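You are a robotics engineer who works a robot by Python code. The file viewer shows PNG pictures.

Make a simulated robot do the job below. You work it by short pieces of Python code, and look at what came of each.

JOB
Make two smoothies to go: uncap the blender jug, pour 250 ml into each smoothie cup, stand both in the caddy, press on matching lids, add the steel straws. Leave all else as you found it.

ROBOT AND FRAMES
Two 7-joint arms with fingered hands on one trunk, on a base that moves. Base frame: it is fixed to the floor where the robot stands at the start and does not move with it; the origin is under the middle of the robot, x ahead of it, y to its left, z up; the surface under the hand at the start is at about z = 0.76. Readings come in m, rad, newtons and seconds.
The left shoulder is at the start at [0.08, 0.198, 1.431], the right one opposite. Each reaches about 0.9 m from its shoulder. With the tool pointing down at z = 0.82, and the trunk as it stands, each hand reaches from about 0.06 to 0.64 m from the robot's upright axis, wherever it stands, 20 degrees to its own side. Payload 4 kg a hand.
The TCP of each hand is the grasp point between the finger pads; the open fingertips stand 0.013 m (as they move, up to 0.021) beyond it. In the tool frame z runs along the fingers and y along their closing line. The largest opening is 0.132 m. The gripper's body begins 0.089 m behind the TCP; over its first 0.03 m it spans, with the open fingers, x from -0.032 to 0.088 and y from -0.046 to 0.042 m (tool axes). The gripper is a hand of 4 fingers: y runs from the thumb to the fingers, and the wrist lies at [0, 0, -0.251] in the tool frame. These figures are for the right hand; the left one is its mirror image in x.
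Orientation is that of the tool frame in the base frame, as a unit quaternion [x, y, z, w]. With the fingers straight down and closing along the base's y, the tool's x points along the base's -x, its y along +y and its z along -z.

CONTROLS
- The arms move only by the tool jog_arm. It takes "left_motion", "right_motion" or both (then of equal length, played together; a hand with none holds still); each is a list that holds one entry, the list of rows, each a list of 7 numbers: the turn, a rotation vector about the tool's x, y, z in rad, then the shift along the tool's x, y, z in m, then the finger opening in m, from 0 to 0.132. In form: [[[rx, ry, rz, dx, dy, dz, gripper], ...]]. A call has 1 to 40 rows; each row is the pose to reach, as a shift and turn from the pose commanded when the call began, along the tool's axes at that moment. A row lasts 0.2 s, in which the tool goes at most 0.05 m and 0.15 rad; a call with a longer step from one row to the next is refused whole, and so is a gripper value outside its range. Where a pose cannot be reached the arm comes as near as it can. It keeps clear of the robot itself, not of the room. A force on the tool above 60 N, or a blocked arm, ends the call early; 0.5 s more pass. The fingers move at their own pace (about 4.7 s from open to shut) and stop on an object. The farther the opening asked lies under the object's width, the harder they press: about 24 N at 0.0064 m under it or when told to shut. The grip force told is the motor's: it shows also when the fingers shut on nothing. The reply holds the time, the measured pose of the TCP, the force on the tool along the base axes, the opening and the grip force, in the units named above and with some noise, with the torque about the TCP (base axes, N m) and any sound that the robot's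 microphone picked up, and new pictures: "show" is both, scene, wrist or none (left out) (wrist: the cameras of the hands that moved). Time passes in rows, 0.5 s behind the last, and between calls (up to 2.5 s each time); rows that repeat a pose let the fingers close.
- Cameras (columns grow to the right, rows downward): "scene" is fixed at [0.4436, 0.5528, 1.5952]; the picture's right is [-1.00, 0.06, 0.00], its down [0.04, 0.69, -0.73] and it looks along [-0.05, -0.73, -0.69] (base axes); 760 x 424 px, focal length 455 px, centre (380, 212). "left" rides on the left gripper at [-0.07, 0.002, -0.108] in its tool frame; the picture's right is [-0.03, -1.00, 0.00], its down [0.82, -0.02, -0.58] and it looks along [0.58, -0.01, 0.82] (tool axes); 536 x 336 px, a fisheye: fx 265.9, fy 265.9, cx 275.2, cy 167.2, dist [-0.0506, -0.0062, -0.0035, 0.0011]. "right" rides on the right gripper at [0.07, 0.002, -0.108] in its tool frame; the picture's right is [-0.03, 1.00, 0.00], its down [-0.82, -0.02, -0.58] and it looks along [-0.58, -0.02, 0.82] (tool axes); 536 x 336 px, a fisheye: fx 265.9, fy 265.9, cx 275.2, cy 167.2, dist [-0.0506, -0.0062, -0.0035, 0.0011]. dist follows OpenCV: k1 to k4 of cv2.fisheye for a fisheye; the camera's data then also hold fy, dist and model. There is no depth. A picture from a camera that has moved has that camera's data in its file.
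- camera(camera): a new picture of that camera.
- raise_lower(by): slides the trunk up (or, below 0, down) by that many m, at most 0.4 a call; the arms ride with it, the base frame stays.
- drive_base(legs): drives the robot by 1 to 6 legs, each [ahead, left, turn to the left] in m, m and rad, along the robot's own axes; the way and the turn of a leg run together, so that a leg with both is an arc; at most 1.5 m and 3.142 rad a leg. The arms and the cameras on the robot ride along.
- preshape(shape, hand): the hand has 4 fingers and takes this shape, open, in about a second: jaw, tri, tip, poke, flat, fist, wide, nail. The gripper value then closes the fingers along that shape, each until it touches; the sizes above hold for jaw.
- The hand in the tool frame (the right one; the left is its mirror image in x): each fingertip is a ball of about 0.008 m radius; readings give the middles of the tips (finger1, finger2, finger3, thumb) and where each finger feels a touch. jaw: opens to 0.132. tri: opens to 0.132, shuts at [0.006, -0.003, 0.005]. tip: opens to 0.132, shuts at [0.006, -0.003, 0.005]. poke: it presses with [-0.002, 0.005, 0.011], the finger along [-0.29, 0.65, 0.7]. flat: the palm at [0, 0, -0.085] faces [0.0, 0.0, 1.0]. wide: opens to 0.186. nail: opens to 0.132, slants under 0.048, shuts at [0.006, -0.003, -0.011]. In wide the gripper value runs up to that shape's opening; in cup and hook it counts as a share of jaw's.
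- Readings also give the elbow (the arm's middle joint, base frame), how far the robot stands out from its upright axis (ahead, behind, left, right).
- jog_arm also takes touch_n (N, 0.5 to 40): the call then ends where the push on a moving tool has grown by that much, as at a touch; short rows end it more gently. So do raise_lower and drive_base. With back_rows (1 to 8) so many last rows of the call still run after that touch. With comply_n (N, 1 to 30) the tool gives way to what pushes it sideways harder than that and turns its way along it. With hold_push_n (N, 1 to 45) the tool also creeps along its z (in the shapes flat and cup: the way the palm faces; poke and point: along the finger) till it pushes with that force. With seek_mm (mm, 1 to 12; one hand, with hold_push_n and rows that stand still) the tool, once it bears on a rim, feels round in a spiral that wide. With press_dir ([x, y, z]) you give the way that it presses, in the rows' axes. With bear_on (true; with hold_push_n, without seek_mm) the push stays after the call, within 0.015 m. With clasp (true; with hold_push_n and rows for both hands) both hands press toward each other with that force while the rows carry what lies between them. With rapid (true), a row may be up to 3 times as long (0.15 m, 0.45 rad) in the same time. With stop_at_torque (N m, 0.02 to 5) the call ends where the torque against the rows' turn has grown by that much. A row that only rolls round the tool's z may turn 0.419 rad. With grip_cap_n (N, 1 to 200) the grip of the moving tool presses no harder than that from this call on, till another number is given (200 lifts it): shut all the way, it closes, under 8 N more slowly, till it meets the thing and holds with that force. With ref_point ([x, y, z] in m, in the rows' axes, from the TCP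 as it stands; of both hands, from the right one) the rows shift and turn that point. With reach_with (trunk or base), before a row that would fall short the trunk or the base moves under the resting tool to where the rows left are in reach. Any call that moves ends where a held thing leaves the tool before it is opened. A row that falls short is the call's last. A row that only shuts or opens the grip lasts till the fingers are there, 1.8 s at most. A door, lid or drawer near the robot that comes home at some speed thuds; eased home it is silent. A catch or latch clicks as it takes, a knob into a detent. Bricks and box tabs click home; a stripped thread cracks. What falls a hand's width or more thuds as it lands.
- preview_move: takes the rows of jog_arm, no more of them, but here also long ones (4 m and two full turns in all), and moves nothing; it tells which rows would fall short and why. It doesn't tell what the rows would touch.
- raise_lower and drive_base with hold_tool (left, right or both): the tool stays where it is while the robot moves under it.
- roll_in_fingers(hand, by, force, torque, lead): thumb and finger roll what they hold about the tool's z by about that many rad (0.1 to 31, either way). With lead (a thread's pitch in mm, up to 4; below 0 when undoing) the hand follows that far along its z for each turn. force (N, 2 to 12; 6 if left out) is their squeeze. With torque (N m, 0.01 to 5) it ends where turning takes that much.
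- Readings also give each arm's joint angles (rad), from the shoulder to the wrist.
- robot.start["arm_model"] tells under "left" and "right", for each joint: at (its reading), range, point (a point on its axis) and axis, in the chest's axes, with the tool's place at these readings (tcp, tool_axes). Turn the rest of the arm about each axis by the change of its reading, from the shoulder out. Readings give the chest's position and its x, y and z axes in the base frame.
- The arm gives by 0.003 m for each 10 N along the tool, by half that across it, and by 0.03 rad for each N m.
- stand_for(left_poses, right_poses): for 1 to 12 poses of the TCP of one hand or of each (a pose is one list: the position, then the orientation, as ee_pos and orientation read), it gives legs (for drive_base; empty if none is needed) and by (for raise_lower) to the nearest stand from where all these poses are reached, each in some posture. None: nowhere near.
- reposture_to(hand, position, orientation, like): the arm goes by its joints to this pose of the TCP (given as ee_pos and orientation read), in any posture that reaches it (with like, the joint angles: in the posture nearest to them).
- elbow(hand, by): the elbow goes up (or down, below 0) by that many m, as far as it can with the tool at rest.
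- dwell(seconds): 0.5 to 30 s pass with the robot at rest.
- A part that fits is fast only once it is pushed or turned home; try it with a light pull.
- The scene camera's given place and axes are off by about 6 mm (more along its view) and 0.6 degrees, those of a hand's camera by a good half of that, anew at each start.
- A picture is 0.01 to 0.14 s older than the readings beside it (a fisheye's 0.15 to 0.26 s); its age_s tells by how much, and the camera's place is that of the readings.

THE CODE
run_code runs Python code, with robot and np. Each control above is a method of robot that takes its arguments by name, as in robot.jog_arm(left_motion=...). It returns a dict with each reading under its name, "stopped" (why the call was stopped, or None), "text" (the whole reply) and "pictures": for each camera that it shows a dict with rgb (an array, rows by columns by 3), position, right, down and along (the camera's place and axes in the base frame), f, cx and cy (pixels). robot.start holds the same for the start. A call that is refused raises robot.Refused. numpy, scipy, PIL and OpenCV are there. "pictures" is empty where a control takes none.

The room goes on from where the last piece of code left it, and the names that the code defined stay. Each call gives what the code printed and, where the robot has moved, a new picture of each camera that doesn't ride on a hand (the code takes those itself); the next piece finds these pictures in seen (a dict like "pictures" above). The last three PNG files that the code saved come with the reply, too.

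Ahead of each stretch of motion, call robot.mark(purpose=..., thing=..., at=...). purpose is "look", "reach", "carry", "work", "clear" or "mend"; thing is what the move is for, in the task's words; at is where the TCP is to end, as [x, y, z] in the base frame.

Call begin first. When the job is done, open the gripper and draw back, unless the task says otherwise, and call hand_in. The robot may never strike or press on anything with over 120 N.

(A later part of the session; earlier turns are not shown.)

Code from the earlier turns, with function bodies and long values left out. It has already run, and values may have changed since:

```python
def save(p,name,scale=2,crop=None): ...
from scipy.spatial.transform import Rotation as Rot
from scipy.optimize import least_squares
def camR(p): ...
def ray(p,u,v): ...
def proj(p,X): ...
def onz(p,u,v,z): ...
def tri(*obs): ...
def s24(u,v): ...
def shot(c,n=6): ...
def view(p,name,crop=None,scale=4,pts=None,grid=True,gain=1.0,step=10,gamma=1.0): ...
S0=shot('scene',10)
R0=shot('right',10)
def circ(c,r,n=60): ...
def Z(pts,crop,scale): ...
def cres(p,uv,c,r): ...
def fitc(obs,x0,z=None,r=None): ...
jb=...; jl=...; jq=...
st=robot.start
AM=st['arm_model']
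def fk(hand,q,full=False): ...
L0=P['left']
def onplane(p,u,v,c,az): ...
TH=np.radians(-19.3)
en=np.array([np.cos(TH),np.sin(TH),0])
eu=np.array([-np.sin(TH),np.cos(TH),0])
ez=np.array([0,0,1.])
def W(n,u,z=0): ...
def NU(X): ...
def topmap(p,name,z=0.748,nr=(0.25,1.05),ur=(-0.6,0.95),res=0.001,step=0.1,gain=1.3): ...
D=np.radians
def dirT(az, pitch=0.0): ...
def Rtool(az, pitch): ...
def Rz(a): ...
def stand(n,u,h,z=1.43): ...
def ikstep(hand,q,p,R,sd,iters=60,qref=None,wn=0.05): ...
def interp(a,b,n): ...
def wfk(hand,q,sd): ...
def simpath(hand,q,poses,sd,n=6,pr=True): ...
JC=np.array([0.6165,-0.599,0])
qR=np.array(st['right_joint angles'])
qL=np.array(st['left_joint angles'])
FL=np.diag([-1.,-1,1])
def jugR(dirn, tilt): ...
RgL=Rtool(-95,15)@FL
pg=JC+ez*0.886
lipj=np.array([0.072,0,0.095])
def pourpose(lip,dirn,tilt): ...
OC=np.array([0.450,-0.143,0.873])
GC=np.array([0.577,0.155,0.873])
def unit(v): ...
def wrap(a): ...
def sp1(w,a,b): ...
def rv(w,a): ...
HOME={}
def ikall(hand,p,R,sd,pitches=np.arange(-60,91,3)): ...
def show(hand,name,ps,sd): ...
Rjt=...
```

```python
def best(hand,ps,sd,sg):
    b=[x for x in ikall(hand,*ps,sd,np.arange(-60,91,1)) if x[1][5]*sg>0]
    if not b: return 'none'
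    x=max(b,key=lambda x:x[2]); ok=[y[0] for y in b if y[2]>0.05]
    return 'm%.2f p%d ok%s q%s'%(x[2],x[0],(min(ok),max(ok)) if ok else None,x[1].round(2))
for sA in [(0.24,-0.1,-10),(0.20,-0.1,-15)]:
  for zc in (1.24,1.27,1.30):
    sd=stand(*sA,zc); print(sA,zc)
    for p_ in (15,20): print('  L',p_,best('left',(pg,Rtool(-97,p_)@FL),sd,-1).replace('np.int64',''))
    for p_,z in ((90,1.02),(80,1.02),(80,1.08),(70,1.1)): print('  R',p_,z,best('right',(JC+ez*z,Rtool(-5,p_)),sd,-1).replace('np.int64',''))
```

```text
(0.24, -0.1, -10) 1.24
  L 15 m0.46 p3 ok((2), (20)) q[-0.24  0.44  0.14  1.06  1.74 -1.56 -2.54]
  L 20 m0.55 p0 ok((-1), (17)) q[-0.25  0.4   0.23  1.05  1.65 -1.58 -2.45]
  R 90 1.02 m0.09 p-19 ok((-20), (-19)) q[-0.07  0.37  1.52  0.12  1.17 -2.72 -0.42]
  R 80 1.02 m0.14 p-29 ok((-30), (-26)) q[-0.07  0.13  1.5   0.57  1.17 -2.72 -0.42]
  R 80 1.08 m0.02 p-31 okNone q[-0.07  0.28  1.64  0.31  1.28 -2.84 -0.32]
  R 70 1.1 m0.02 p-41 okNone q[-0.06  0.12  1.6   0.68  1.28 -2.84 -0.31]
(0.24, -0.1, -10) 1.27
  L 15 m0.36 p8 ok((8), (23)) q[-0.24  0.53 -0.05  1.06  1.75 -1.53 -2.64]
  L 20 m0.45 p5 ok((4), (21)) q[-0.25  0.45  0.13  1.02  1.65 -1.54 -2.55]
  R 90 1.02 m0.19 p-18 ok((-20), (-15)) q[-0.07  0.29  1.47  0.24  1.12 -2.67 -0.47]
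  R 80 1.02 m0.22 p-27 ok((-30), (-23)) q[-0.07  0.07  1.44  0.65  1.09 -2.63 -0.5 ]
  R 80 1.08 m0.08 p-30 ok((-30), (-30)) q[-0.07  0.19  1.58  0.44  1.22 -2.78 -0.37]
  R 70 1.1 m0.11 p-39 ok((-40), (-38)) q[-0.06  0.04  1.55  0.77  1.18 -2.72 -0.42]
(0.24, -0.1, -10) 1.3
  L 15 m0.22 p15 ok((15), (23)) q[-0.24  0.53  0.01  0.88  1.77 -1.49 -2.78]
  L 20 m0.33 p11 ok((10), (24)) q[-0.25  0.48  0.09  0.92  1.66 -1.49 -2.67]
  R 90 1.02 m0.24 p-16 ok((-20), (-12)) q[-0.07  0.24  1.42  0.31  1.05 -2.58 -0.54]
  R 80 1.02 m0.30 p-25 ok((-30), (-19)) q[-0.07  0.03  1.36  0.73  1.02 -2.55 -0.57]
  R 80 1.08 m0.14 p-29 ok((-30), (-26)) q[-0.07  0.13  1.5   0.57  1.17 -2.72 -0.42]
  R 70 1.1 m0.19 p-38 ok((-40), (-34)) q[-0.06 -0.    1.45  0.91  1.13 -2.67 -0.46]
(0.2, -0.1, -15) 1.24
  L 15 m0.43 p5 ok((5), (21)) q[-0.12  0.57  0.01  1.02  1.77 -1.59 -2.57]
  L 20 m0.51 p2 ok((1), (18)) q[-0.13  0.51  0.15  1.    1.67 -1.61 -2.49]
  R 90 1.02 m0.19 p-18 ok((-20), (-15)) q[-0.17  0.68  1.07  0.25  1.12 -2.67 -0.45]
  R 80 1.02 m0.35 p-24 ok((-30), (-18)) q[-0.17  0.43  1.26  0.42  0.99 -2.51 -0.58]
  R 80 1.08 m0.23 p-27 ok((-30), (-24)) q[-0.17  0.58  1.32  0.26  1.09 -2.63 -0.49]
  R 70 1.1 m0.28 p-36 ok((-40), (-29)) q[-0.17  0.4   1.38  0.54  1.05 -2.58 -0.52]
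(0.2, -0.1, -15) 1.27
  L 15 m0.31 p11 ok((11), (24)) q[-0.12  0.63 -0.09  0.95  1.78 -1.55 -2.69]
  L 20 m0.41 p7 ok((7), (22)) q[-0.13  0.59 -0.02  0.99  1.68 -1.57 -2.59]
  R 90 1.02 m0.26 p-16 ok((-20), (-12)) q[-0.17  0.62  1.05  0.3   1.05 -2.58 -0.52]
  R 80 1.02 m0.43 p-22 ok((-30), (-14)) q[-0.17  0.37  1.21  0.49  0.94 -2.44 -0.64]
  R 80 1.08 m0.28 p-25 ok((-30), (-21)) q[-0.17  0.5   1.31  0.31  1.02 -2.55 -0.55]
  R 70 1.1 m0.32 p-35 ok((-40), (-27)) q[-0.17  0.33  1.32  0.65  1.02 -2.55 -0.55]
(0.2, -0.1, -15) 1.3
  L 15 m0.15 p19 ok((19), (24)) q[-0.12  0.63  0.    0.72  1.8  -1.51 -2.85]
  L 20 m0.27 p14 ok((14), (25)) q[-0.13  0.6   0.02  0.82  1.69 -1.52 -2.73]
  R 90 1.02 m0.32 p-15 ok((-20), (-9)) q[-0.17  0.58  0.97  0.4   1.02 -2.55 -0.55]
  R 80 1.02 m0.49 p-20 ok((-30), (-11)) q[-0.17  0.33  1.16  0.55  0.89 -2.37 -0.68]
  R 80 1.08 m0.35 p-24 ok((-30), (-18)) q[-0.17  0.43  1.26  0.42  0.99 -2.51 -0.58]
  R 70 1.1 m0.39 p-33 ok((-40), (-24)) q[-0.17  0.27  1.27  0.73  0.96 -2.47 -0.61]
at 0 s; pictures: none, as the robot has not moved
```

```python
from scipy.spatial.transform import Slerp, RotationSpline
from scipy.interpolate import CubicSpline, PchipInterpolator
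last=dict(robot.start); LOG=[]
def upd(r):
    last.update({k:v for k,v in r.items() if k!='pictures'}); LOG.append({k:v for k,v in r.items() if k!='pictures'}); return r
def cur(h): return np.array(last[h+'_ee_pos'],float),Rot.from_quat(last[h+'_orientation']).as_matrix()
def cursd(): return np.array(last['chest position'],float),np.array(last['chest axes'],float).T
GRIP={'left':0.132,'right':0.132}
def dense(p0,wps,smooth=0.25,N=400):
    ps=[p0]+list(wps)
    d=[max(np.linalg.norm(b[0]-a[0]),Rot.from_matrix(b[1]@a[1].T).magnitude()/3,1e-5) for a,b in zip(ps[:-1],ps[1:])]
    s=np.r_[0,np.cumsum(d)]; t=np.linspace(0,s[-1],N)
    P_=np.array([np.interp(t,s,[p[0][k] for p in ps]) for k in range(3)]).T
    Q=Slerp(s,Rot.from_matrix([p[1] for p in ps]))(np.clip(t,0,s[-1])).as_quat()
    for i in range(1,N):
        if Q[i]@Q[i-1]<0: Q[i]*=-1
    X=np.c_[P_,Q]
    if len(ps)>2 and smooth>0:
        k=int(min(N//3,max(1,smooth/s[-1]*N))); ker=np.hanning(2*k+3)[1:-1]; ker/=ker.sum()
        E=np.r_[2*X[0]-X[k:0:-1],X,2*X[-1]-X[-2:-k-2:-1]]
        X=np.array([np.convolve(E[:,j],ker,'valid') for j in range(7)]).T
    return X[:,:3],Rot.from_quat(X[:,3:])
def cost(P_,R_,v,w):
    dp=np.linalg.norm(np.diff(P_,axis=0),axis=1); dr=(R_[1:]*R_[:-1].inv()).magnitude()
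    return np.r_[0,np.cumsum(np.maximum(np.maximum(dp/v,dr/w),1e-9))]
def ease(n,ramp=3):
    i=np.arange(n); w=np.minimum(1,np.minimum(i+1,n-i)/(ramp+1.)); return np.cumsum(w)/w.sum(),w.max()/w.sum()
def torows(p0,poses,g):
    return [[*map(float,Rot.from_matrix(p0[1].T@R).as_rotvec()),*map(float,p0[1].T@(p-p0[0])),float(gi)] for (p,R),gi in zip(poses,g)]
def plan(left=None,right=None,gl=None,gr=None,v=0.2,w=0.65,smooth=0.04,hold=0,ramp=3,nmin=1,base=None):
    J={h:wp for h,wp in (('left',left),('right',right)) if wp is not None}; Dn={}; T=0
    B={h:(base or {}).get(h) or cur(h) for h in J}
    for h,wp in J.items():
        P_,R_=dense(B[h],wp,smooth); c=cost(P_,R_,v,w); Dn[h]=(P_,R_,c); T=max(T,c[-1])
    n=nmin
    while ease(n,ramp)[1]*T>0.2: n+=1
    s=ease(n,ramp)[0]; kw={}; PS={}
    for h,(P_,R_,c) in Dn.items():
        t=np.clip(s*c[-1],0,c[-1]); pp=np.array([np.interp(t,c,P_[:,k]) for k in range(3)]).T; RR=Slerp(c,R_)(t).as_matrix()
        poses=list(zip(pp,RR)); poses+=[poses[-1]]*hold
        g=(gl if h=='left' else gr); g=GRIP[h] if g is None else g
        gs=[g(x) for x in np.r_[s,[1]*hold]] if callable(g) else [g]*len(poses)
        kw[h+'_motion']=[torows(B[h],poses,gs)]; PS[h]=poses
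    return kw,PS
def brief(r,hs=('left','right')):
    print('t',r.get('t'),'stopped:',r.get('stopped'),*[ (k,r[k]) for k in r if 'sound' in k or 'heard' in k])
    for h in hs:
        print(' ',h,'NU',NU(last[h+'_ee_pos']).round(4),'w',last[h+'_width'],'gf',last[h+'_gripper_force'],'F',last[h+'_ft_force'],'T',last[h+'_wrist_torque'],'q',np.round(last[h+'_joint angles'],2))
    for k in r:
        if k not in robot.start: print('  +',k,r[k])
def go(left=None,right=None,gl=None,gr=None,v=0.2,w=0.65,smooth=0.04,hold=0,ramp=3,nmin=1,base=None,quiet=False,**k):
    kw,PS=plan(left,right,gl,gr,v,w,smooth,hold,ramp,nmin,base)
    r=upd(robot.jog_arm(**kw,**k))
    for h in PS: GRIP[h]=kw[h+'_motion'][0][-1][6]
    if not quiet: brief(r,list(PS))
    return r
def prev(**k):
    kw,PS=plan(**k); print('rows',len(list(kw.values())[0][0]),robot.preview_move(**kw)['text']); return PS
def remap_pose(ps,sa,sb):  # same pose relative to the robot, from stand sa to stand sb
    M=sb[1]@sa[1].T; return (sb[0]+M@(ps[0]-sa[0]),M@ps[1])
def mark(purpose,thing,at): robot.mark(purpose=purpose,thing=thing,at=[float(x) for x in at])
SA=(0.20,-0.08,-15,1.27); sdA=stand(*SA); sd0=cursd()
RgL=Rtool(-97,18)@FL
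preL=(pg-0.125*dirT(-97)+ez*0.05,RgL); preR=(W(.72,-.39,1.10),Rtool(-5,78))
preL0=remap_pose(preL,sdA,sd0); preR0=remap_pose(preR,sdA,sd0)
print(best('left',preL0,sd0,-1),best('right',preR0,sd0,-1))
qt=max([x for x in ikall('left',*preL0,sd0) if x[1][5]<0],key=lambda x:x[2])[1]
pathL=[]
for s in np.linspace(0,1,21)[1:]:
    q=qL+(qt-qL)*s; p,R,pts=wfk('left',q,sd0); pathL.append((p,R))
    cam=p+R@np.array([-.07,0,-.108]); al=R@np.array([.58,0,.82])
    print(round(s,2),NU(p).round(3),NU(R[:,2]).round(2),'cam',NU(cam).round(2),NU(al).round(2),q[4:].round(2))
PS=prev(left=pathL,right=[preR0],smooth=0.01)
```

```text
m0.63 p-2 ok(np.int64(-3), np.int64(16)) q[ 0.08  0.43  0.2   1.09  1.86 -1.9  -2.37] m0.07 p-32 ok(np.int64(-32), np.int64(-32)) q[-0.05  0.23  1.59  0.43  1.25 -2.78 -0.46]
0.05 [0.232 0.458 0.962] [-0.02  0.19 -0.98] cam [0.3  0.45 1.07] [-0.58  0.02 -0.82] [ 2.22  2.17 -2.85]
0.1 [0.245 0.508 0.97 ] [-0.01  0.37 -0.93] cam [0.32 0.48 1.07] [-0.58  0.23 -0.78] [ 2.21  1.96 -2.82]
0.15 [0.264 0.552 0.986] [ 0.02  0.54 -0.84] cam [0.33 0.49 1.08] [-0.56  0.43 -0.71] [ 2.19  1.74 -2.8 ]
0.2 [0.29  0.59  1.009] [ 0.08  0.68 -0.73] cam [0.35 0.51 1.09] [-0.51  0.62 -0.61] [ 2.17  1.53 -2.78]
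0.25 [0.322 0.619 1.038] [ 0.16  0.79 -0.6 ] cam [0.37 0.52 1.1 ] [-0.43  0.77 -0.48] [ 2.15  1.32 -2.75]
0.3 [0.359 0.638 1.07 ] [ 0.26  0.85 -0.45] cam [0.4  0.52 1.11] [-0.33  0.89 -0.33] [ 2.13  1.1  -2.73]
0.35 [0.399 0.646 1.104] [ 0.37  0.88 -0.3 ] cam [0.42 0.52 1.13] [-0.21  0.97 -0.16] [ 2.11  0.89 -2.71]
0.4 [0.441 0.642 1.137] [ 0.49  0.86 -0.15] cam [0.45 0.51 1.14] [-0.08  1.    0.  ] [ 2.09  0.68 -2.68]
0.45 [0.483 0.627 1.168] [ 0.61  0.79 -0.02] cam [0.47 0.5  1.15] [0.07 0.99 0.17] [ 2.07  0.46 -2.66]
0.5 [0.524 0.602 1.194] [0.72 0.69 0.09] cam [0.49 0.48 1.15] [0.21 0.93 0.32] [ 2.05  0.25 -2.64]
0.55 [0.561 0.567 1.215] [0.82 0.55 0.18] cam [0.51 0.46 1.16] [0.35 0.82 0.45] [ 2.03  0.04 -2.62]
0.6 [0.593 0.524 1.229] [0.89 0.38 0.24] cam [0.53 0.44 1.16] [0.48 0.68 0.56] [ 2.01 -0.18 -2.59]
0.65 [0.619 0.477 1.235] [0.94 0.19 0.27] cam [0.54 0.41 1.15] [0.58 0.51 0.64] [ 1.99 -0.39 -2.57]
0.7 [0.637 0.426 1.233] [ 0.96 -0.01  0.27] cam [0.55 0.39 1.15] [0.66 0.3  0.69] [ 1.97 -0.6  -2.55]
0.75 [0.647 0.376 1.224] [ 0.95 -0.21  0.23] cam [0.55 0.37 1.14] [0.71 0.09 0.7 ] [ 1.95 -0.82 -2.52]
0.8 [0.648 0.328 1.207] [ 0.9  -0.4   0.16] cam [0.55 0.35 1.12] [ 0.73 -0.13  0.68] [ 1.93 -1.03 -2.5 ]
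0.85 [0.641 0.284 1.185] [ 0.83 -0.56  0.07] cam [0.55 0.33 1.11] [ 0.71 -0.35  0.62] [ 1.91 -1.24 -2.48]
0.9 [0.627 0.248 1.158] [ 0.72 -0.69 -0.05] cam [0.54 0.32 1.09] [ 0.65 -0.54  0.54] [ 1.89 -1.46 -2.45]
0.95 [0.606 0.221 1.127] [ 0.59 -0.79 -0.17] cam [0.53 0.31 1.08] [ 0.56 -0.72  0.43] [ 1.87 -1.67 -2.43]
1.0 [0.581 0.205 1.096] [ 0.44 -0.85 -0.31] cam [0.52 0.32 1.06] [ 0.44 -0.85  0.3 ] [ 1.85 -1.88 -2.41]
rows 37 left hand would fall short: row 27, 28, 29, 30, 31, 32, 33, 34, 35, 36, 37 (row 27: the arm is stretched; short by 0.016 m and 3.194 rad; another posture of the arm reaches the last pose; with reach_with the robot looks for a place from which the rows are in reach)
left fingertips at the last pose, as now bent (base frame): [[0.542, -0.008, 1.079], [0.544, -0.019, 1.113], [0.69, 0.001, 1.113], [0.689, 0.012, 1.079]]
right fingertips at the last pose, as now bent (base frame): [[0.553, -0.095, 1.25], [0.587, -0.089, 1.258], [0.613, -0.235, 1.258], [0.578, -0.241, 1.25]]
at 0 s; pictures: scene
```

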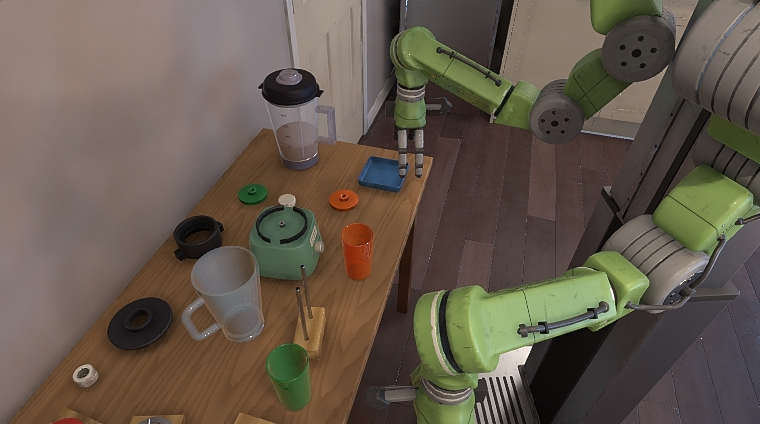

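```python
preR=(W(.735,-.375,1.10),Rtool(-5,72)); preR0=remap_pose(preR,sdA,sd0)
print(best('right',preR0,sd0,-1))
pathL=[]
for s in np.linspace(0,1,11)[1:]:
    f=np.r_[[0.8*s]*4,[0.4*s]*3]; q=qL+(qt-qL)*f; p,R,pts=wfk('left',q,sd0); pathL.append((p,R)); print(NU(p).round(3),end=' ')
kw,PS=plan(left=pathL,right=[preR0],smooth=0.01)
t=robot.preview_move(**kw)['text']; print(t)
if 'fall short' not in t:
    mark('reach','blender jug',pg)
    r=go(left=pathL,right=[preR0],smooth=0.01)
    try:
        r=upd(robot.reposture_to(hand='left',position=list(map(float,preL0[0])),orientation=list(map(float,Rot.from_matrix(preL0[1]).as_quat())),like=list(map(float,qt))))
        brief(r); print(r['text'])
    except robot.Refused as e: print('refused',e)
```

```text
m0.14 p-36 ok(np.int64(-38), np.int64(-34)) q[-0.09  0.16  1.51  0.64  1.16 -2.67 -0.52]
[0.238 0.45  0.957] [0.256 0.491 0.956] [0.279 0.529 0.961] [0.309 0.563 0.972] [0.343 0.592 0.988] [0.383 0.615 1.009] [0.426 0.63  1.032] [0.472 0.636 1.057] [0.519 0.634 1.084] [0.567 0.624 1.111] every row is in reach
left fingertips at the last pose, as now bent (base frame): [[0.777, 0.381, 1.178], [0.759, 0.411, 1.187], [0.712, 0.426, 1.047], [0.73, 0.396, 1.038]]
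right fingertips at the last pose, as now bent (base frame): [[0.564, -0.077, 1.249], [0.598, -0.071, 1.26], [0.624, -0.217, 1.26], [0.59, -0.223, 1.249]]
t 4.7 stopped: None
  left NU [0.5662 0.6231 1.115 ] w 0.1318 gf 0.0 F [0.0, 0.4, 0.3] T [0.0, 0.03, -0.01] q [ 0.14  0.09  0.61  1.03  2.1   0.69 -2.71]
  right NU [0.608  0.0567 1.2582] w 0.132 gf 0.1 F [0.3, 0.7, -1.0] T [0.02, 0.01, 0.0] q [-0.09  0.15  1.53  0.65  1.19 -2.71 -0.49]
  + left joints allow a turn about the tool's z of [1.047, -5.76]
  + right joints allow a turn about the tool's z of [3.665, -2.618]
t 8.0 stopped: None
  left NU [0.5807 0.2038 1.097 ] w 0.1318 gf 0.1 F [-0.2, 0.4, -0.6] T [0.01, 0.04, -0.01] q [ 0.08  0.31  0.47  0.92  1.86 -1.88 -2.4 ]
  right NU [0.6081 0.0565 1.2582] w 0.132 gf 0.1 F [1.0, 0.0, 0.0] T [-0.02, 0.0, -0.01] q [-0.09  0.15  1.53  0.65  1.19 -2.71 -0.49]
t: 8.0
left_ee_pos: [0.6154, 0.0004, 1.097]
left_orientation: [0.611, -0.529, 0.444, 0.387]
left_ft_force: [-0.2, 0.4, -0.6]
left_wrist_torque: [0.01, 0.04, -0.01]
left_width: 0.1318
left_gripper_force: 0.1
left_shape: jaw
left_fingertips: [[-0.018, 0.0741, 0.0048], [0.018, 0.0734, 0.0049], [0.0182, -0.0742, 0.0048], [-0.0177, -0.0739, 0.0048]]
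left_joint angles: [0.08, 0.309, 0.468, 0.916, 1.857, -1.883, -2.405]
left_elbow: [0.2748, 0.2143, 1.1751]
right_ee_pos: [0.5926, -0.1477, 1.2582]
right_orientation: [-0.087, 0.984, 0.014, 0.155]
right_ft_force: [1.0, 0.0, 0.0]
right_wrist_torque: [-0.02, 0.0, -0.01]
right_width: 0.132
right_gripper_force: 0.1
right_shape: jaw
right_fingertips: [[0.0176, 0.0743, 0.0047], [-0.0173, 0.074, 0.0043], [-0.0182, -0.0735, 0.0043], [0.0185, -0.0738, 0.0052]]
right_joint angles: [-0.086, 0.148, 1.531, 0.649, 1.187, -2.709, -0.489]
right_elbow: [0.2666, -0.1817, 1.3176]
trunk travel left (down, up): [-0.84, 0.0]
robot x, y, heading: [0.0001, 0.0043, -0.002]
stands out: [0.702, 0.275, 0.287, 0.275]
chest position: [0.0042, -0.0008, 1.4277]
chest axes: [[1.0, 0.0, -0.0028], [0.0, 1.0, -0.0001], [0.0028, 0.0001, 1.0]]
at 8 s; pictures: scene
```

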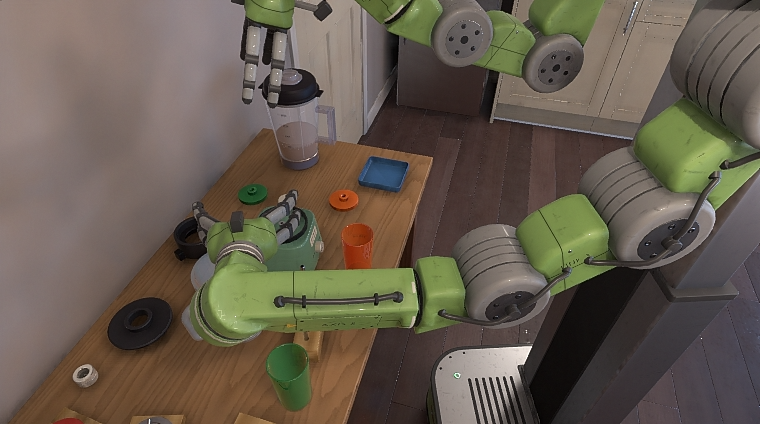

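```python
L1=shot('left');R1=shot('right');S1=shot('scene')
view(L1,'a.png',scale=2.5,step=50,gain=1.2);view(R1,'b.png',scale=2.5,step=50,gain=1.2)
def tips(h):
    p,R=cur(h); return p+np.array(last[h+'_fingertips'])@R.T
T1=(tips('left'),tips('right'))
view(S1,'c.png',(170,50,350,260),5,pts=T1,gain=1.3)
```

```text
at 8 s; pictures: a.png, b.png, c.png
```

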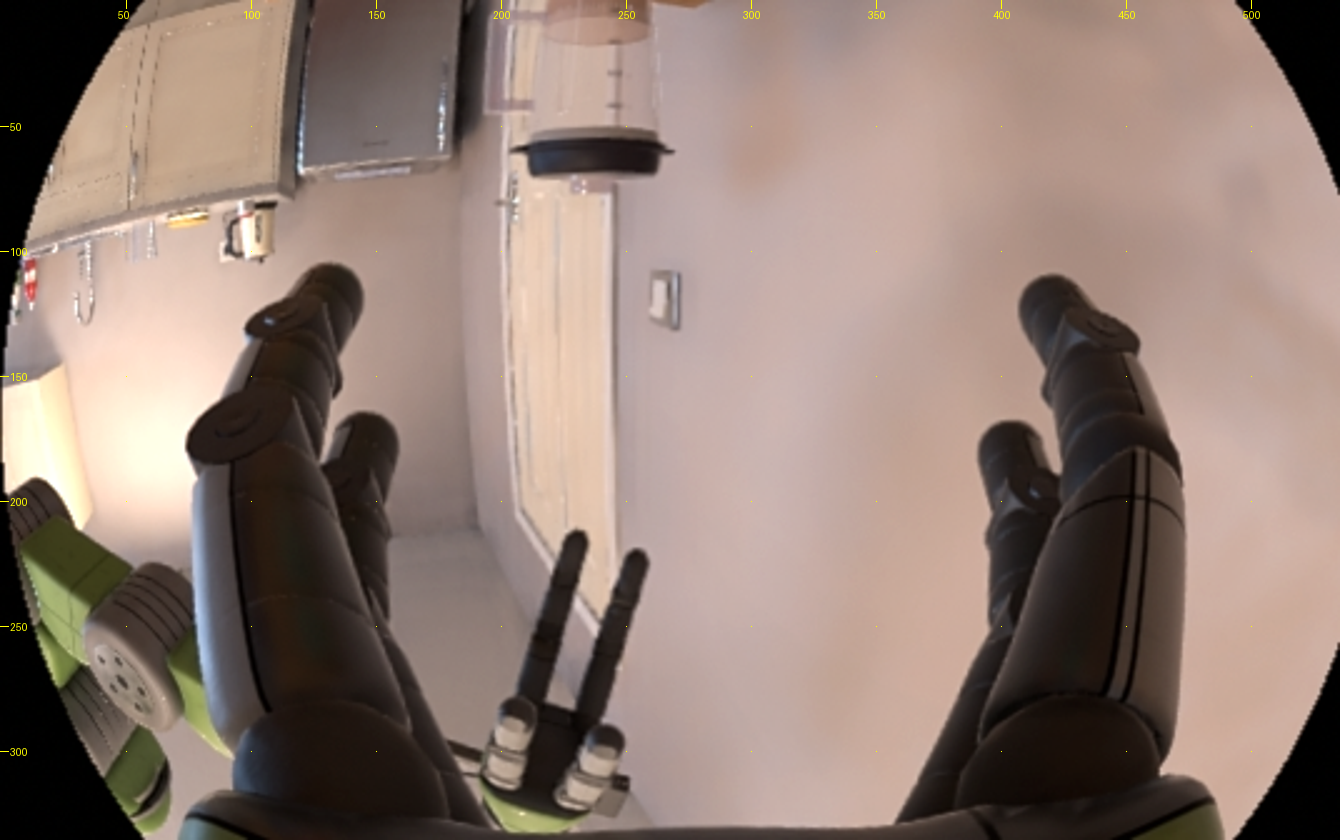

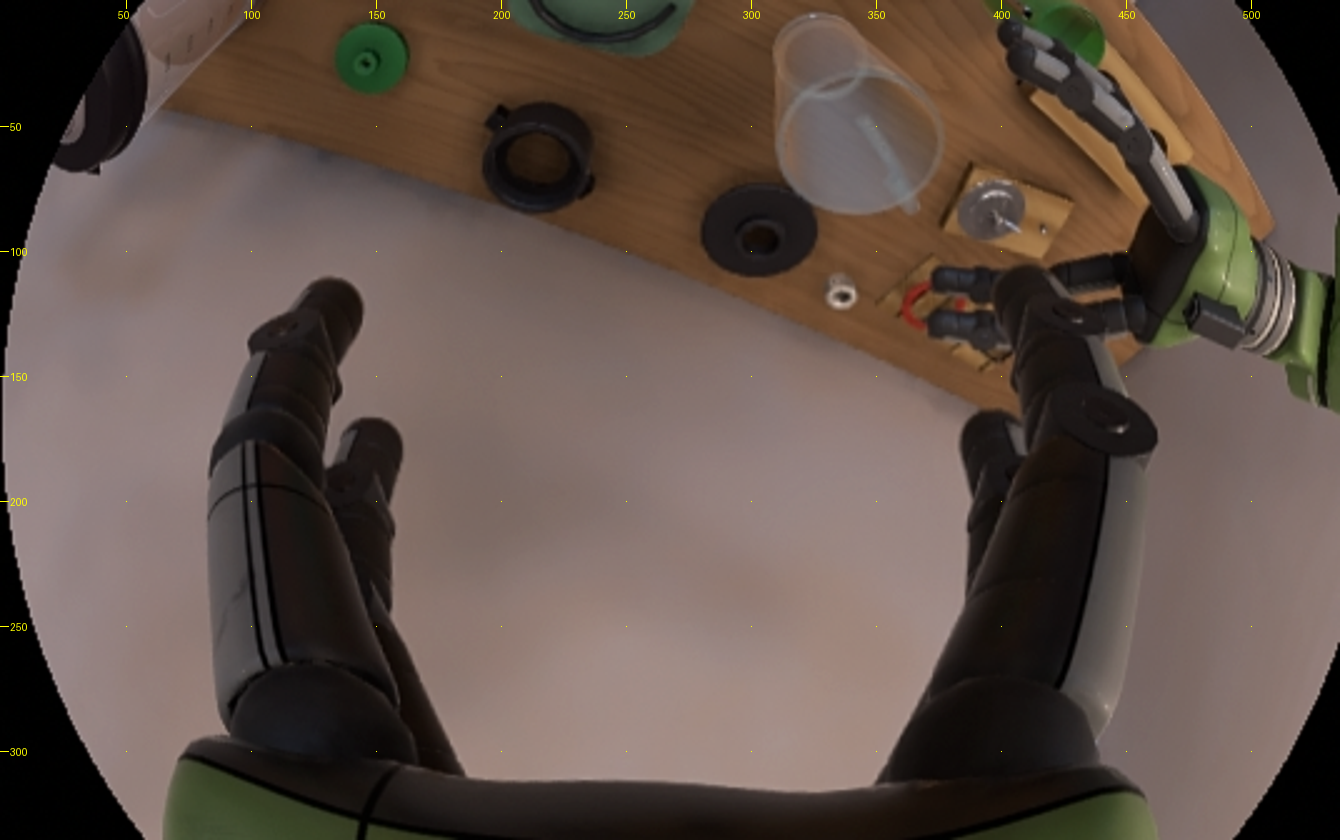

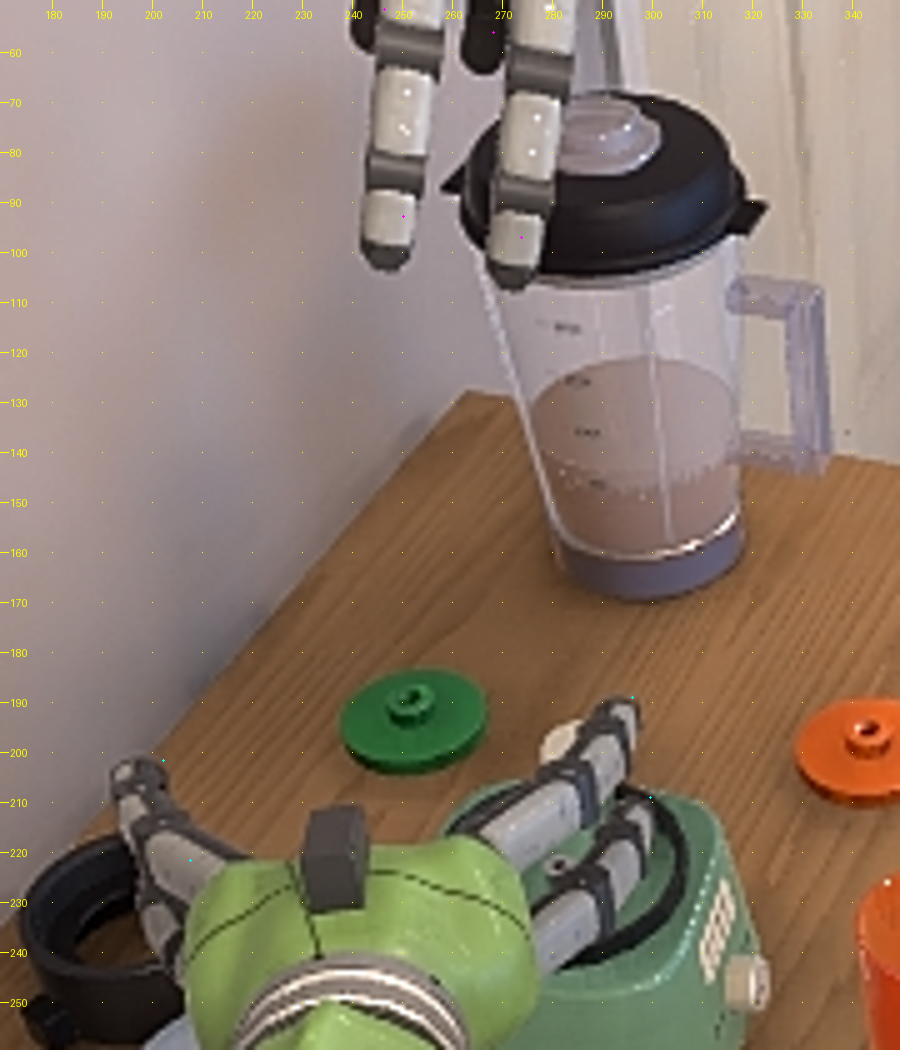

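```python
view(L1,'a.png',(185,0,280,90),10,gain=1.0,gamma=1.3)
view(S0,'b.png',(390,140,440,190),14,gain=1.3)
view(R1,'c.png',(20,0,180,80),8,gain=1.5)
```

```text
at 8 s; pictures: a.png, b.png, c.png
```

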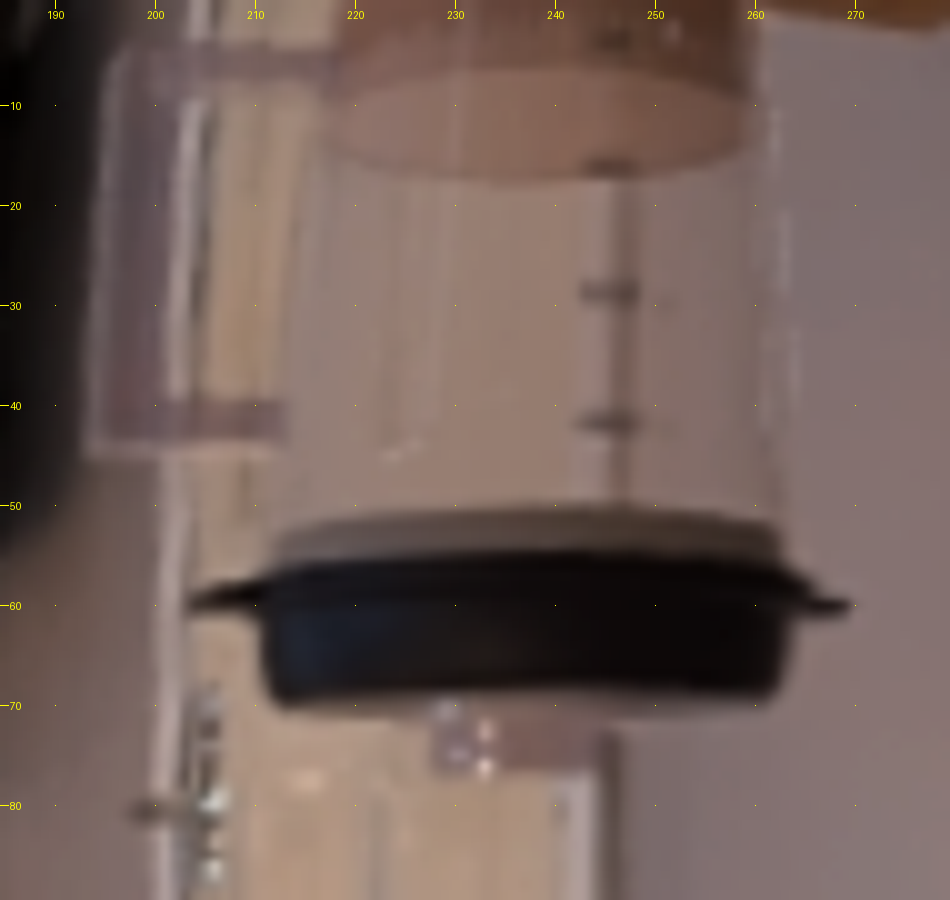

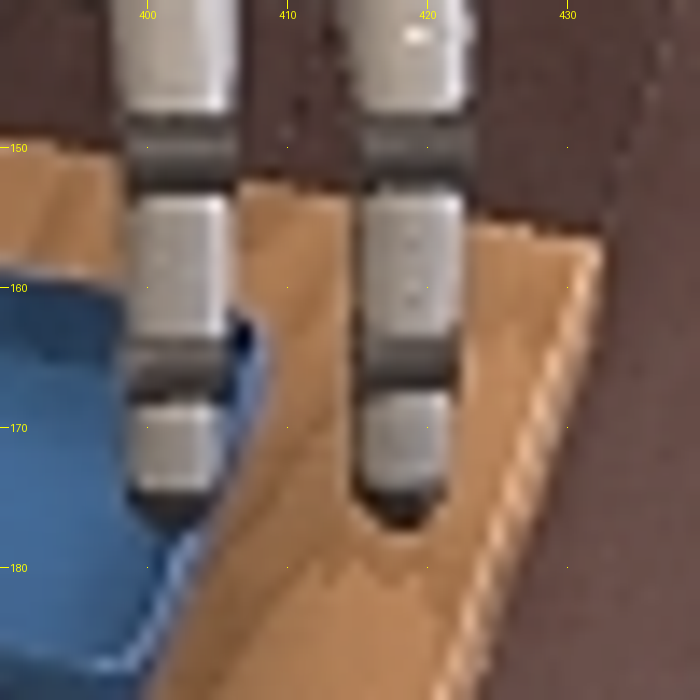

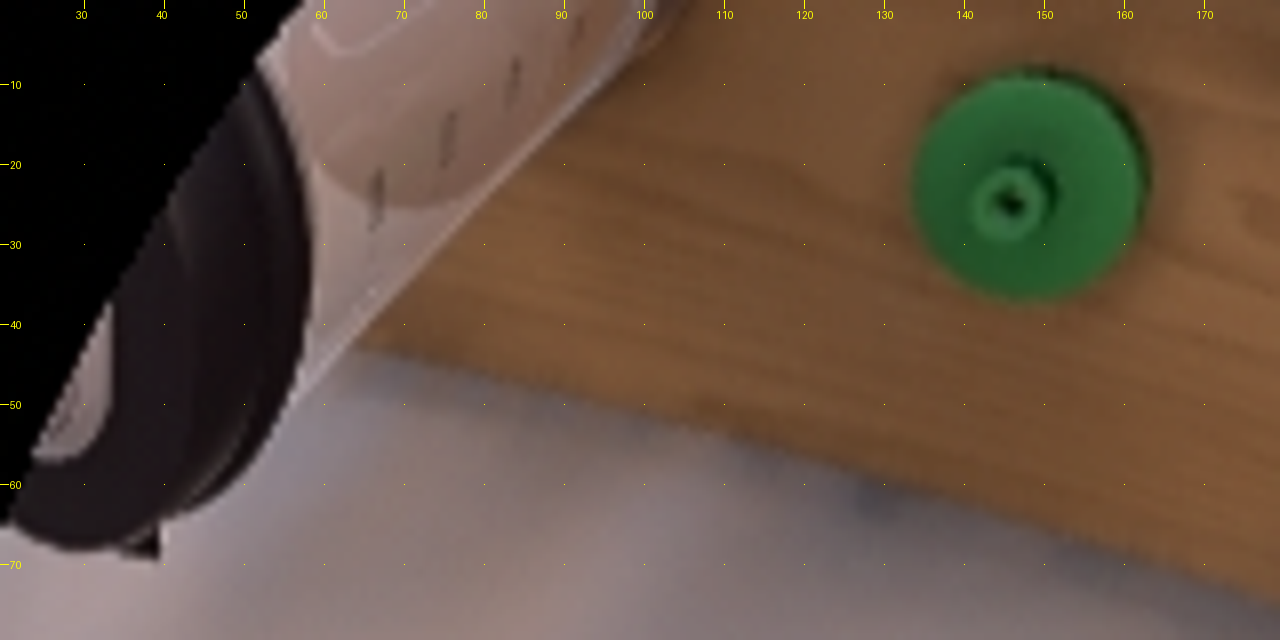

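```python
CAL={c:np.zeros(6) for c in ('scene','left','right')}
def cal(p,c=None,C=None):
    c=c or p['cam']; d=(C or CAL)[c]; R=camR(p); q=dict(p)
    q['position']=p['position']+R@d[:3]; R2=R@Rot.from_rotvec(d[3:]).as_matrix()
    q['right'],q['down'],q['along']=R2.T; return q
for p,c in ((S0,'scene'),(S1,'scene'),(R0,'right'),(R1,'right'),(L0,'left'),(L1,'left')): p['cam']=c
_shot=shot
def shot(c,n=6):
    p=_shot(c,n); p['cam']=c; p['tips']={h:tips(h) for h in ('left','right')}; p['pose']={h:cur(h) for h in ('left','right')}; return p
t0=np.array(st['right_ee_pos'])+np.array(st['right_fingertips'])@Rot.from_quat(st['right_orientation']).as_matrix().T
t0+=np.array([0.3167,-0.3303,0.964])-np.array(st['right_ee_pos'])
KN=[(S0,(418.0,173.7),t0[0],1.0),(S0,(401.7,173.9),t0[1],1.0),
    (S1,(272.2,102.2),T1[1][0],1.0),(S1,(246.6,98.7),T1[1][1],1.0),(S1,(265.8,59.8),T1[1][3],1.0),
    (S1,(196,205.8),T1[0][2],1.5),(S1,(292.5,193.4),T1[0][1],1.5),
    (L1,(229.8,216.3),T1[1][3],2),(L1,(254.2,223.3),T1[1][2],2)]
LM={'ohole':[(S0,(342.9,195.1)),(R0,(232.4,181.1))],
    'ghole':[(S0,(251.3,188.6)),(R0,(230.8,274.8)),(R1,(145.8,24.8))],
    'straw1':[(S0,(302.0,265.9)),(R0,(494.5,279.8))],
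    'straw2':[(S0,(297.1,288.5)),(R0,(508.6,274.0))],
    'sb1':[(S0,(310.3,316.6)),(R0,(461,211.5))],'sb2':[(S0,(306.1,338.2)),(R0,(476.3,211.3))],
    'nut':[(S0,s24(204,894)),(R1,(336.3,117.2))],
    'white':[(S0,s24(688,476)),(R0,(248.7,247.7))],
    'drive':[(S0,s24(676,536)),(R0,s24(866,676))],
    'corner':[(S0,(432.5,156.8)),(R0,(88,10))]}
def bundle(pr=True):
    names=list(LM); X0=np.concatenate([tri(*[(p,*uv) for p,uv in LM[n]])[0] for n in names])
    sg={'scene':[.004,.004,.008,.007,.007,.007],'left':[.002,.002,.003,.004,.004,.004],'right':[.002,.002,.003,.004,.004,.004]}
    def f(x):
        C={'scene':x[:6],'left':x[6:12],'right':x[12:18]}; o=[C[c]/sg[c] for c in C]
        for p,uv,X,s in KN: o.append((proj(cal(p,C=C),X)[0]-uv)/s)
        for i,n in enumerate(names):
            for p,uv in LM[n]: o.append((proj(cal(p,C=C),x[18+3*i:21+3*i])[0]-uv)/(0.5 if p['cam']=='scene' else 1.0))
        return np.concatenate(o)
    s=least_squares(f,np.r_[np.zeros(18),X0],x_scale=0.01,loss='soft_l1',f_scale=2)
    x=s.x; CAL.update({'scene':x[:6],'left':x[6:12],'right':x[12:18]})
    XL={n:x[18+3*i:21+3*i] for i,n in enumerate(names)}
    if pr:
        print(CAL); print(s.fun[18:].round(1))
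        for n in names: print(n,XL[n],NU(XL[n]))
    return XL
XL=bundle()
Sc=cal(S0)
for nm,pts,r0,z0 in (('liquid',jq,.06,.85),):
    jqL=Z([(320,125),(755,115),(540,66),(520,183),(400,85),(680,80),(400,168),(680,160)],(185,0),10)
    print(nm,fitc([(Sc,jq),(cal(L1),jqL)],[.615,-.59,z0,r0]))
jlR=Z([(255,65),(290,140),(310,230),(312,290),(298,380),(255,465),(190,513)],(20,0),8)
print('lid lower',fitc([(Sc,jl),(cal(R1),jlR)],[.615,-.59,.985,.077]))
for zt in (.75,.755,.76): print(fitc([(Sc,jb)],[.62,-.59,.75,.05],z=zt))
```

```text
{'scene': array([-0.0008, -0.0065,  0.0009,  0.0035,  0.0086, -0.0063]), 'left': array([ 0.0014,  0.0004,  0.0002, -0.0006,  0.0021, -0.0004]), 'right': array([-0.0002,  0.    , -0.0008, -0.0015, -0.0013, -0.0062])}
[-0.4 -0.3  0.6 -0.2 -1.3 -0.2  0.5 -1.  -0.4  0.5  1.4  0.2  0.   0.5  0.8 -0.2  0.3  0.6 -0.1 -0.1  0.1 -0.1  0.2  0.3  0.1  0.2 -0.5  0.3 -0.1
 -0.1  0.1 -0.3 -0.2 -0.1  0.2 -0.4  0.1  0.1 -0.1  0.2  0.1  0.  -0.1  0.1 -0.  -0.   0.  -0.1  0.3  0.5 -0.4  0.6 -0.1 -0.2  0.1 -0.3  0.1  0.
  0.   0.1]
ohole [ 0.4751 -0.3951  0.7817] [ 0.579  -0.2159  0.7817]
ghole [ 0.7266 -0.433   0.7835] [ 0.8289 -0.1685  0.7835]
straw1 [0.5433 0.0058 0.9634] [0.5109 0.185  0.9634]
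straw2 [0.5489 0.0561 0.9633] [0.4995 0.2344 0.9633]
sb1 [0.5431 0.0064 0.8037] [0.5105 0.1856 0.8037]
sb2 [0.5491 0.0562 0.8039] [0.4997 0.2345 0.8039]
nut [0.9674 0.0899 0.7805] [0.8833 0.4046 0.7805]
white [ 0.6265 -0.386   0.7851] [ 0.7189 -0.1573  0.7851]
drive [ 0.6117 -0.2018  0.872 ] [0.644  0.0117 0.872 ]
corner [ 0.1956 -0.5931  0.7548] [ 0.3806 -0.4951  0.7548]
liquid (array([ 0.6042, -0.6075,  0.8486]), 0.062, 0.77)
lid lower (array([ 0.6081, -0.6008,  0.9892]), 0.078, 0.36)
(array([ 0.6071, -0.6093,  0.75  ]), 0.0552, 0.13)
(array([ 0.6061, -0.6025,  0.755 ]), 0.0549, 0.13)
(array([ 0.6051, -0.5957,  0.76  ]), 0.0546, 0.13)
at 8 s; pictures: none, as the robot has not moved
```

```python
ZT=0.757; JC=np.array([0.606,-0.600,0]); pg=JC+ez*0.892
def basepose():
    c,Rc=cursd(); b=last['robot x, y, heading']; return np.array([b[0],b[1]]),np.arctan2(Rc[1,0],Rc[0,0])
def leg(p0,h0,n,u,h):
    d=Rz(-h0)[:2,:2]@(W(n,u)[:2]-p0); th=wrap(TH+D(h)-h0)
    V=np.eye(2) if abs(th)<1e-4 else np.array([[np.sin(th),-(1-np.cos(th))],[1-np.cos(th),np.sin(th)]])/th
    a=np.linalg.solve(V,d); return [float(a[0]),float(a[1]),float(th)]
def where():
    c,Rc=cursd(); print('chest NU',NU(c),'heading',round(np.degrees(np.arctan2(Rc[1,0],Rc[0,0])-TH),1),last['robot x, y, heading'])
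lg=leg(np.zeros(2),0.,0.195,-0.08,-15); print(lg)
mark('reach','blender jug',pg)
r=upd(robot.drive_base(legs=[lg])); brief(r); where(); print(last['chest axes'])
L2=shot('left');R2=shot('right');S2=shot('scene')
view(L2,'a.png',scale=2.5,step=50,gain=1.2);view(R2,'b.png',scale=2.5,step=50,gain=1.2)
```

```text
[0.1947566634528362, -0.08857600485935148, -0.5986479334340551]
t 10.7 stopped: None
  left NU [ 0.7863 -0.2359  1.0937] w 0.1318 gf 0.0 F [0.3, 0.1, -0.8] T [-0.01, -0.02, -0.02] q [ 0.08  0.3   0.47  0.92  1.85 -1.88 -2.4 ]
  right NU [ 0.7255 -0.3746  1.258 ] w 0.132 gf 0.0 F [-0.2, 0.4, -0.3] T [-0.01, 0.01, -0.01] q [-0.08  0.14  1.53  0.65  1.19 -2.71 -0.49]
chest NU [ 0.1936 -0.0828  1.4283] heading -14.5 [0.1495, -0.1395, -0.591]
[[0.8307, -0.5568, -0.0038], [0.5568, 0.8307, 0.0005], [0.0028, -0.0025, 1.0]]
at 11 s; pictures: scene, a.png, b.png
```

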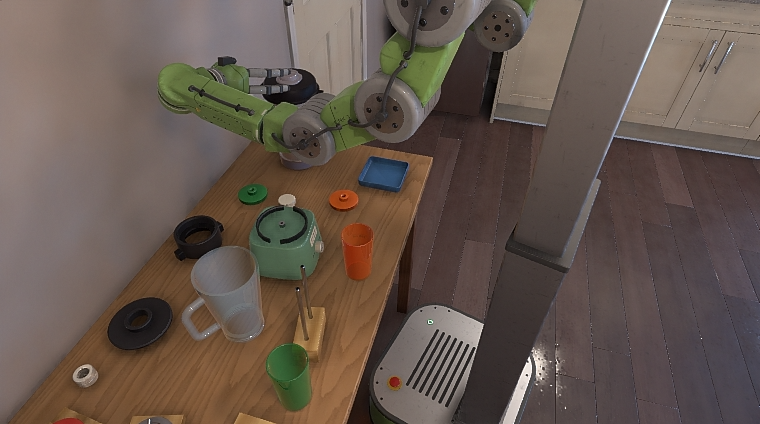

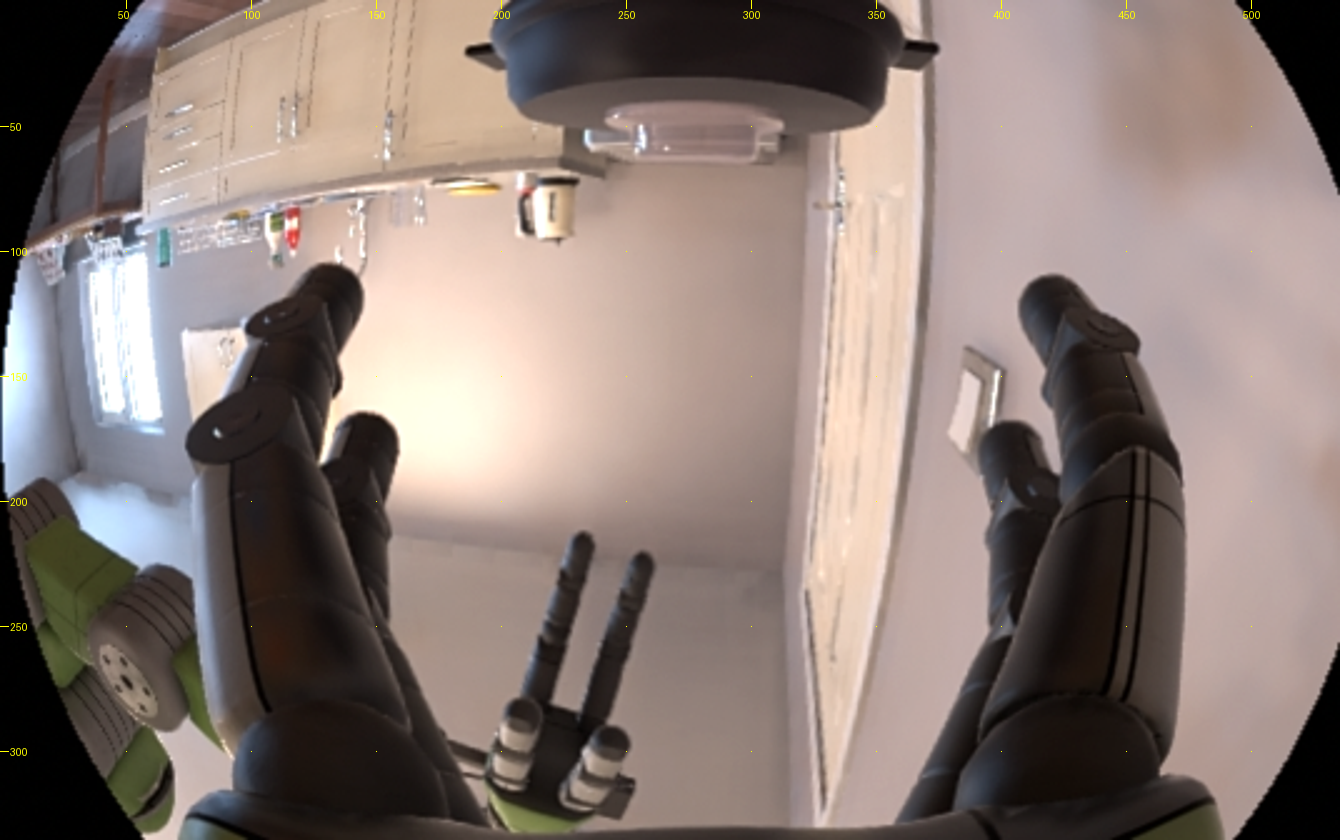

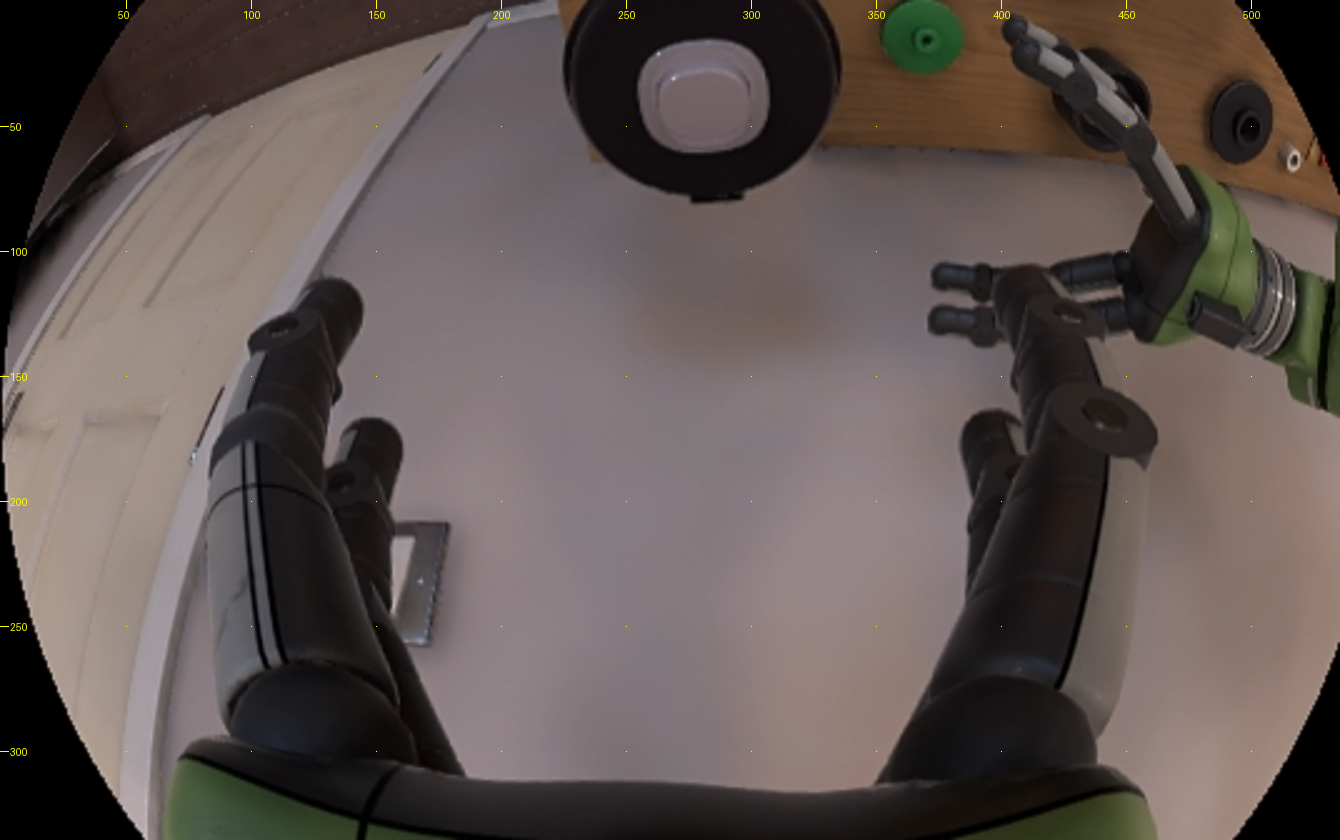

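```python
r=upd(robot.raise_lower(by=-0.155)); brief(r); where()
for h in ('left','right'):
    r=upd(robot.preshape(shape='wide',hand=h)); GRIP[h]=0.186
brief(r); print(last['left_fingertips'],last['right_fingertips'])
L3=shot('left');R3=shot('right');S3=shot('scene')
mod=[circ(JC+ez*.989,.078),circ(JC+ez*1.02,.066),circ(JC+ez*.85,.062)]
view(cal(L3),'a.png',scale=2.5,step=50,gain=1.2,pts=mod);view(cal(R3),'b.png',scale=2.5,step=50,gain=1.3,pts=mod,gamma=.8)
```

```text
t 12.9 stopped: None
  left NU [ 0.7857 -0.2355  0.941 ] w 0.1318 gf 0.1 F [0.0, 1.0, 0.1] T [0.01, 0.01, -0.03] q [ 0.08  0.31  0.46  0.93  1.85 -1.88 -2.4 ]
  right NU [ 0.7239 -0.3728  1.104 ] w 0.132 gf 0.0 F [0.3, 0.1, 0.1] T [-0.01, -0.02, -0.02] q [-0.08  0.15  1.53  0.65  1.19 -2.71 -0.49]
chest NU [ 0.1916 -0.0821  1.2738] heading -14.5 [0.1495, -0.1394, -0.591]
t 14.7 stopped: None
  left NU [ 0.7859 -0.2346  0.9396] w 0.1842 gf 0.0 F [-0.1, 0.5, 0.6] T [0.01, 0.02, 0.0] q [ 0.08  0.31  0.46  0.93  1.85 -1.88 -2.4 ]
  right NU [ 0.725  -0.3727  1.1012] w 0.1851 gf 0.0 F [0.3, 0.4, 1.0] T [0.01, -0.01, 0.01] q [-0.08  0.15  1.53  0.65  1.18 -2.71 -0.49]
[[-0.0184, 0.1017, -0.013], [0.019, 0.1019, -0.0133], [0.0187, -0.1022, -0.0127], [-0.0179, -0.0997, -0.0141]] [[0.0183, 0.1011, -0.0118], [-0.0178, 0.101, -0.012], [-0.0178, -0.1005, -0.0123], [0.0187, -0.1015, -0.0141]]
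at 15 s; pictures: scene, a.png, b.png
```

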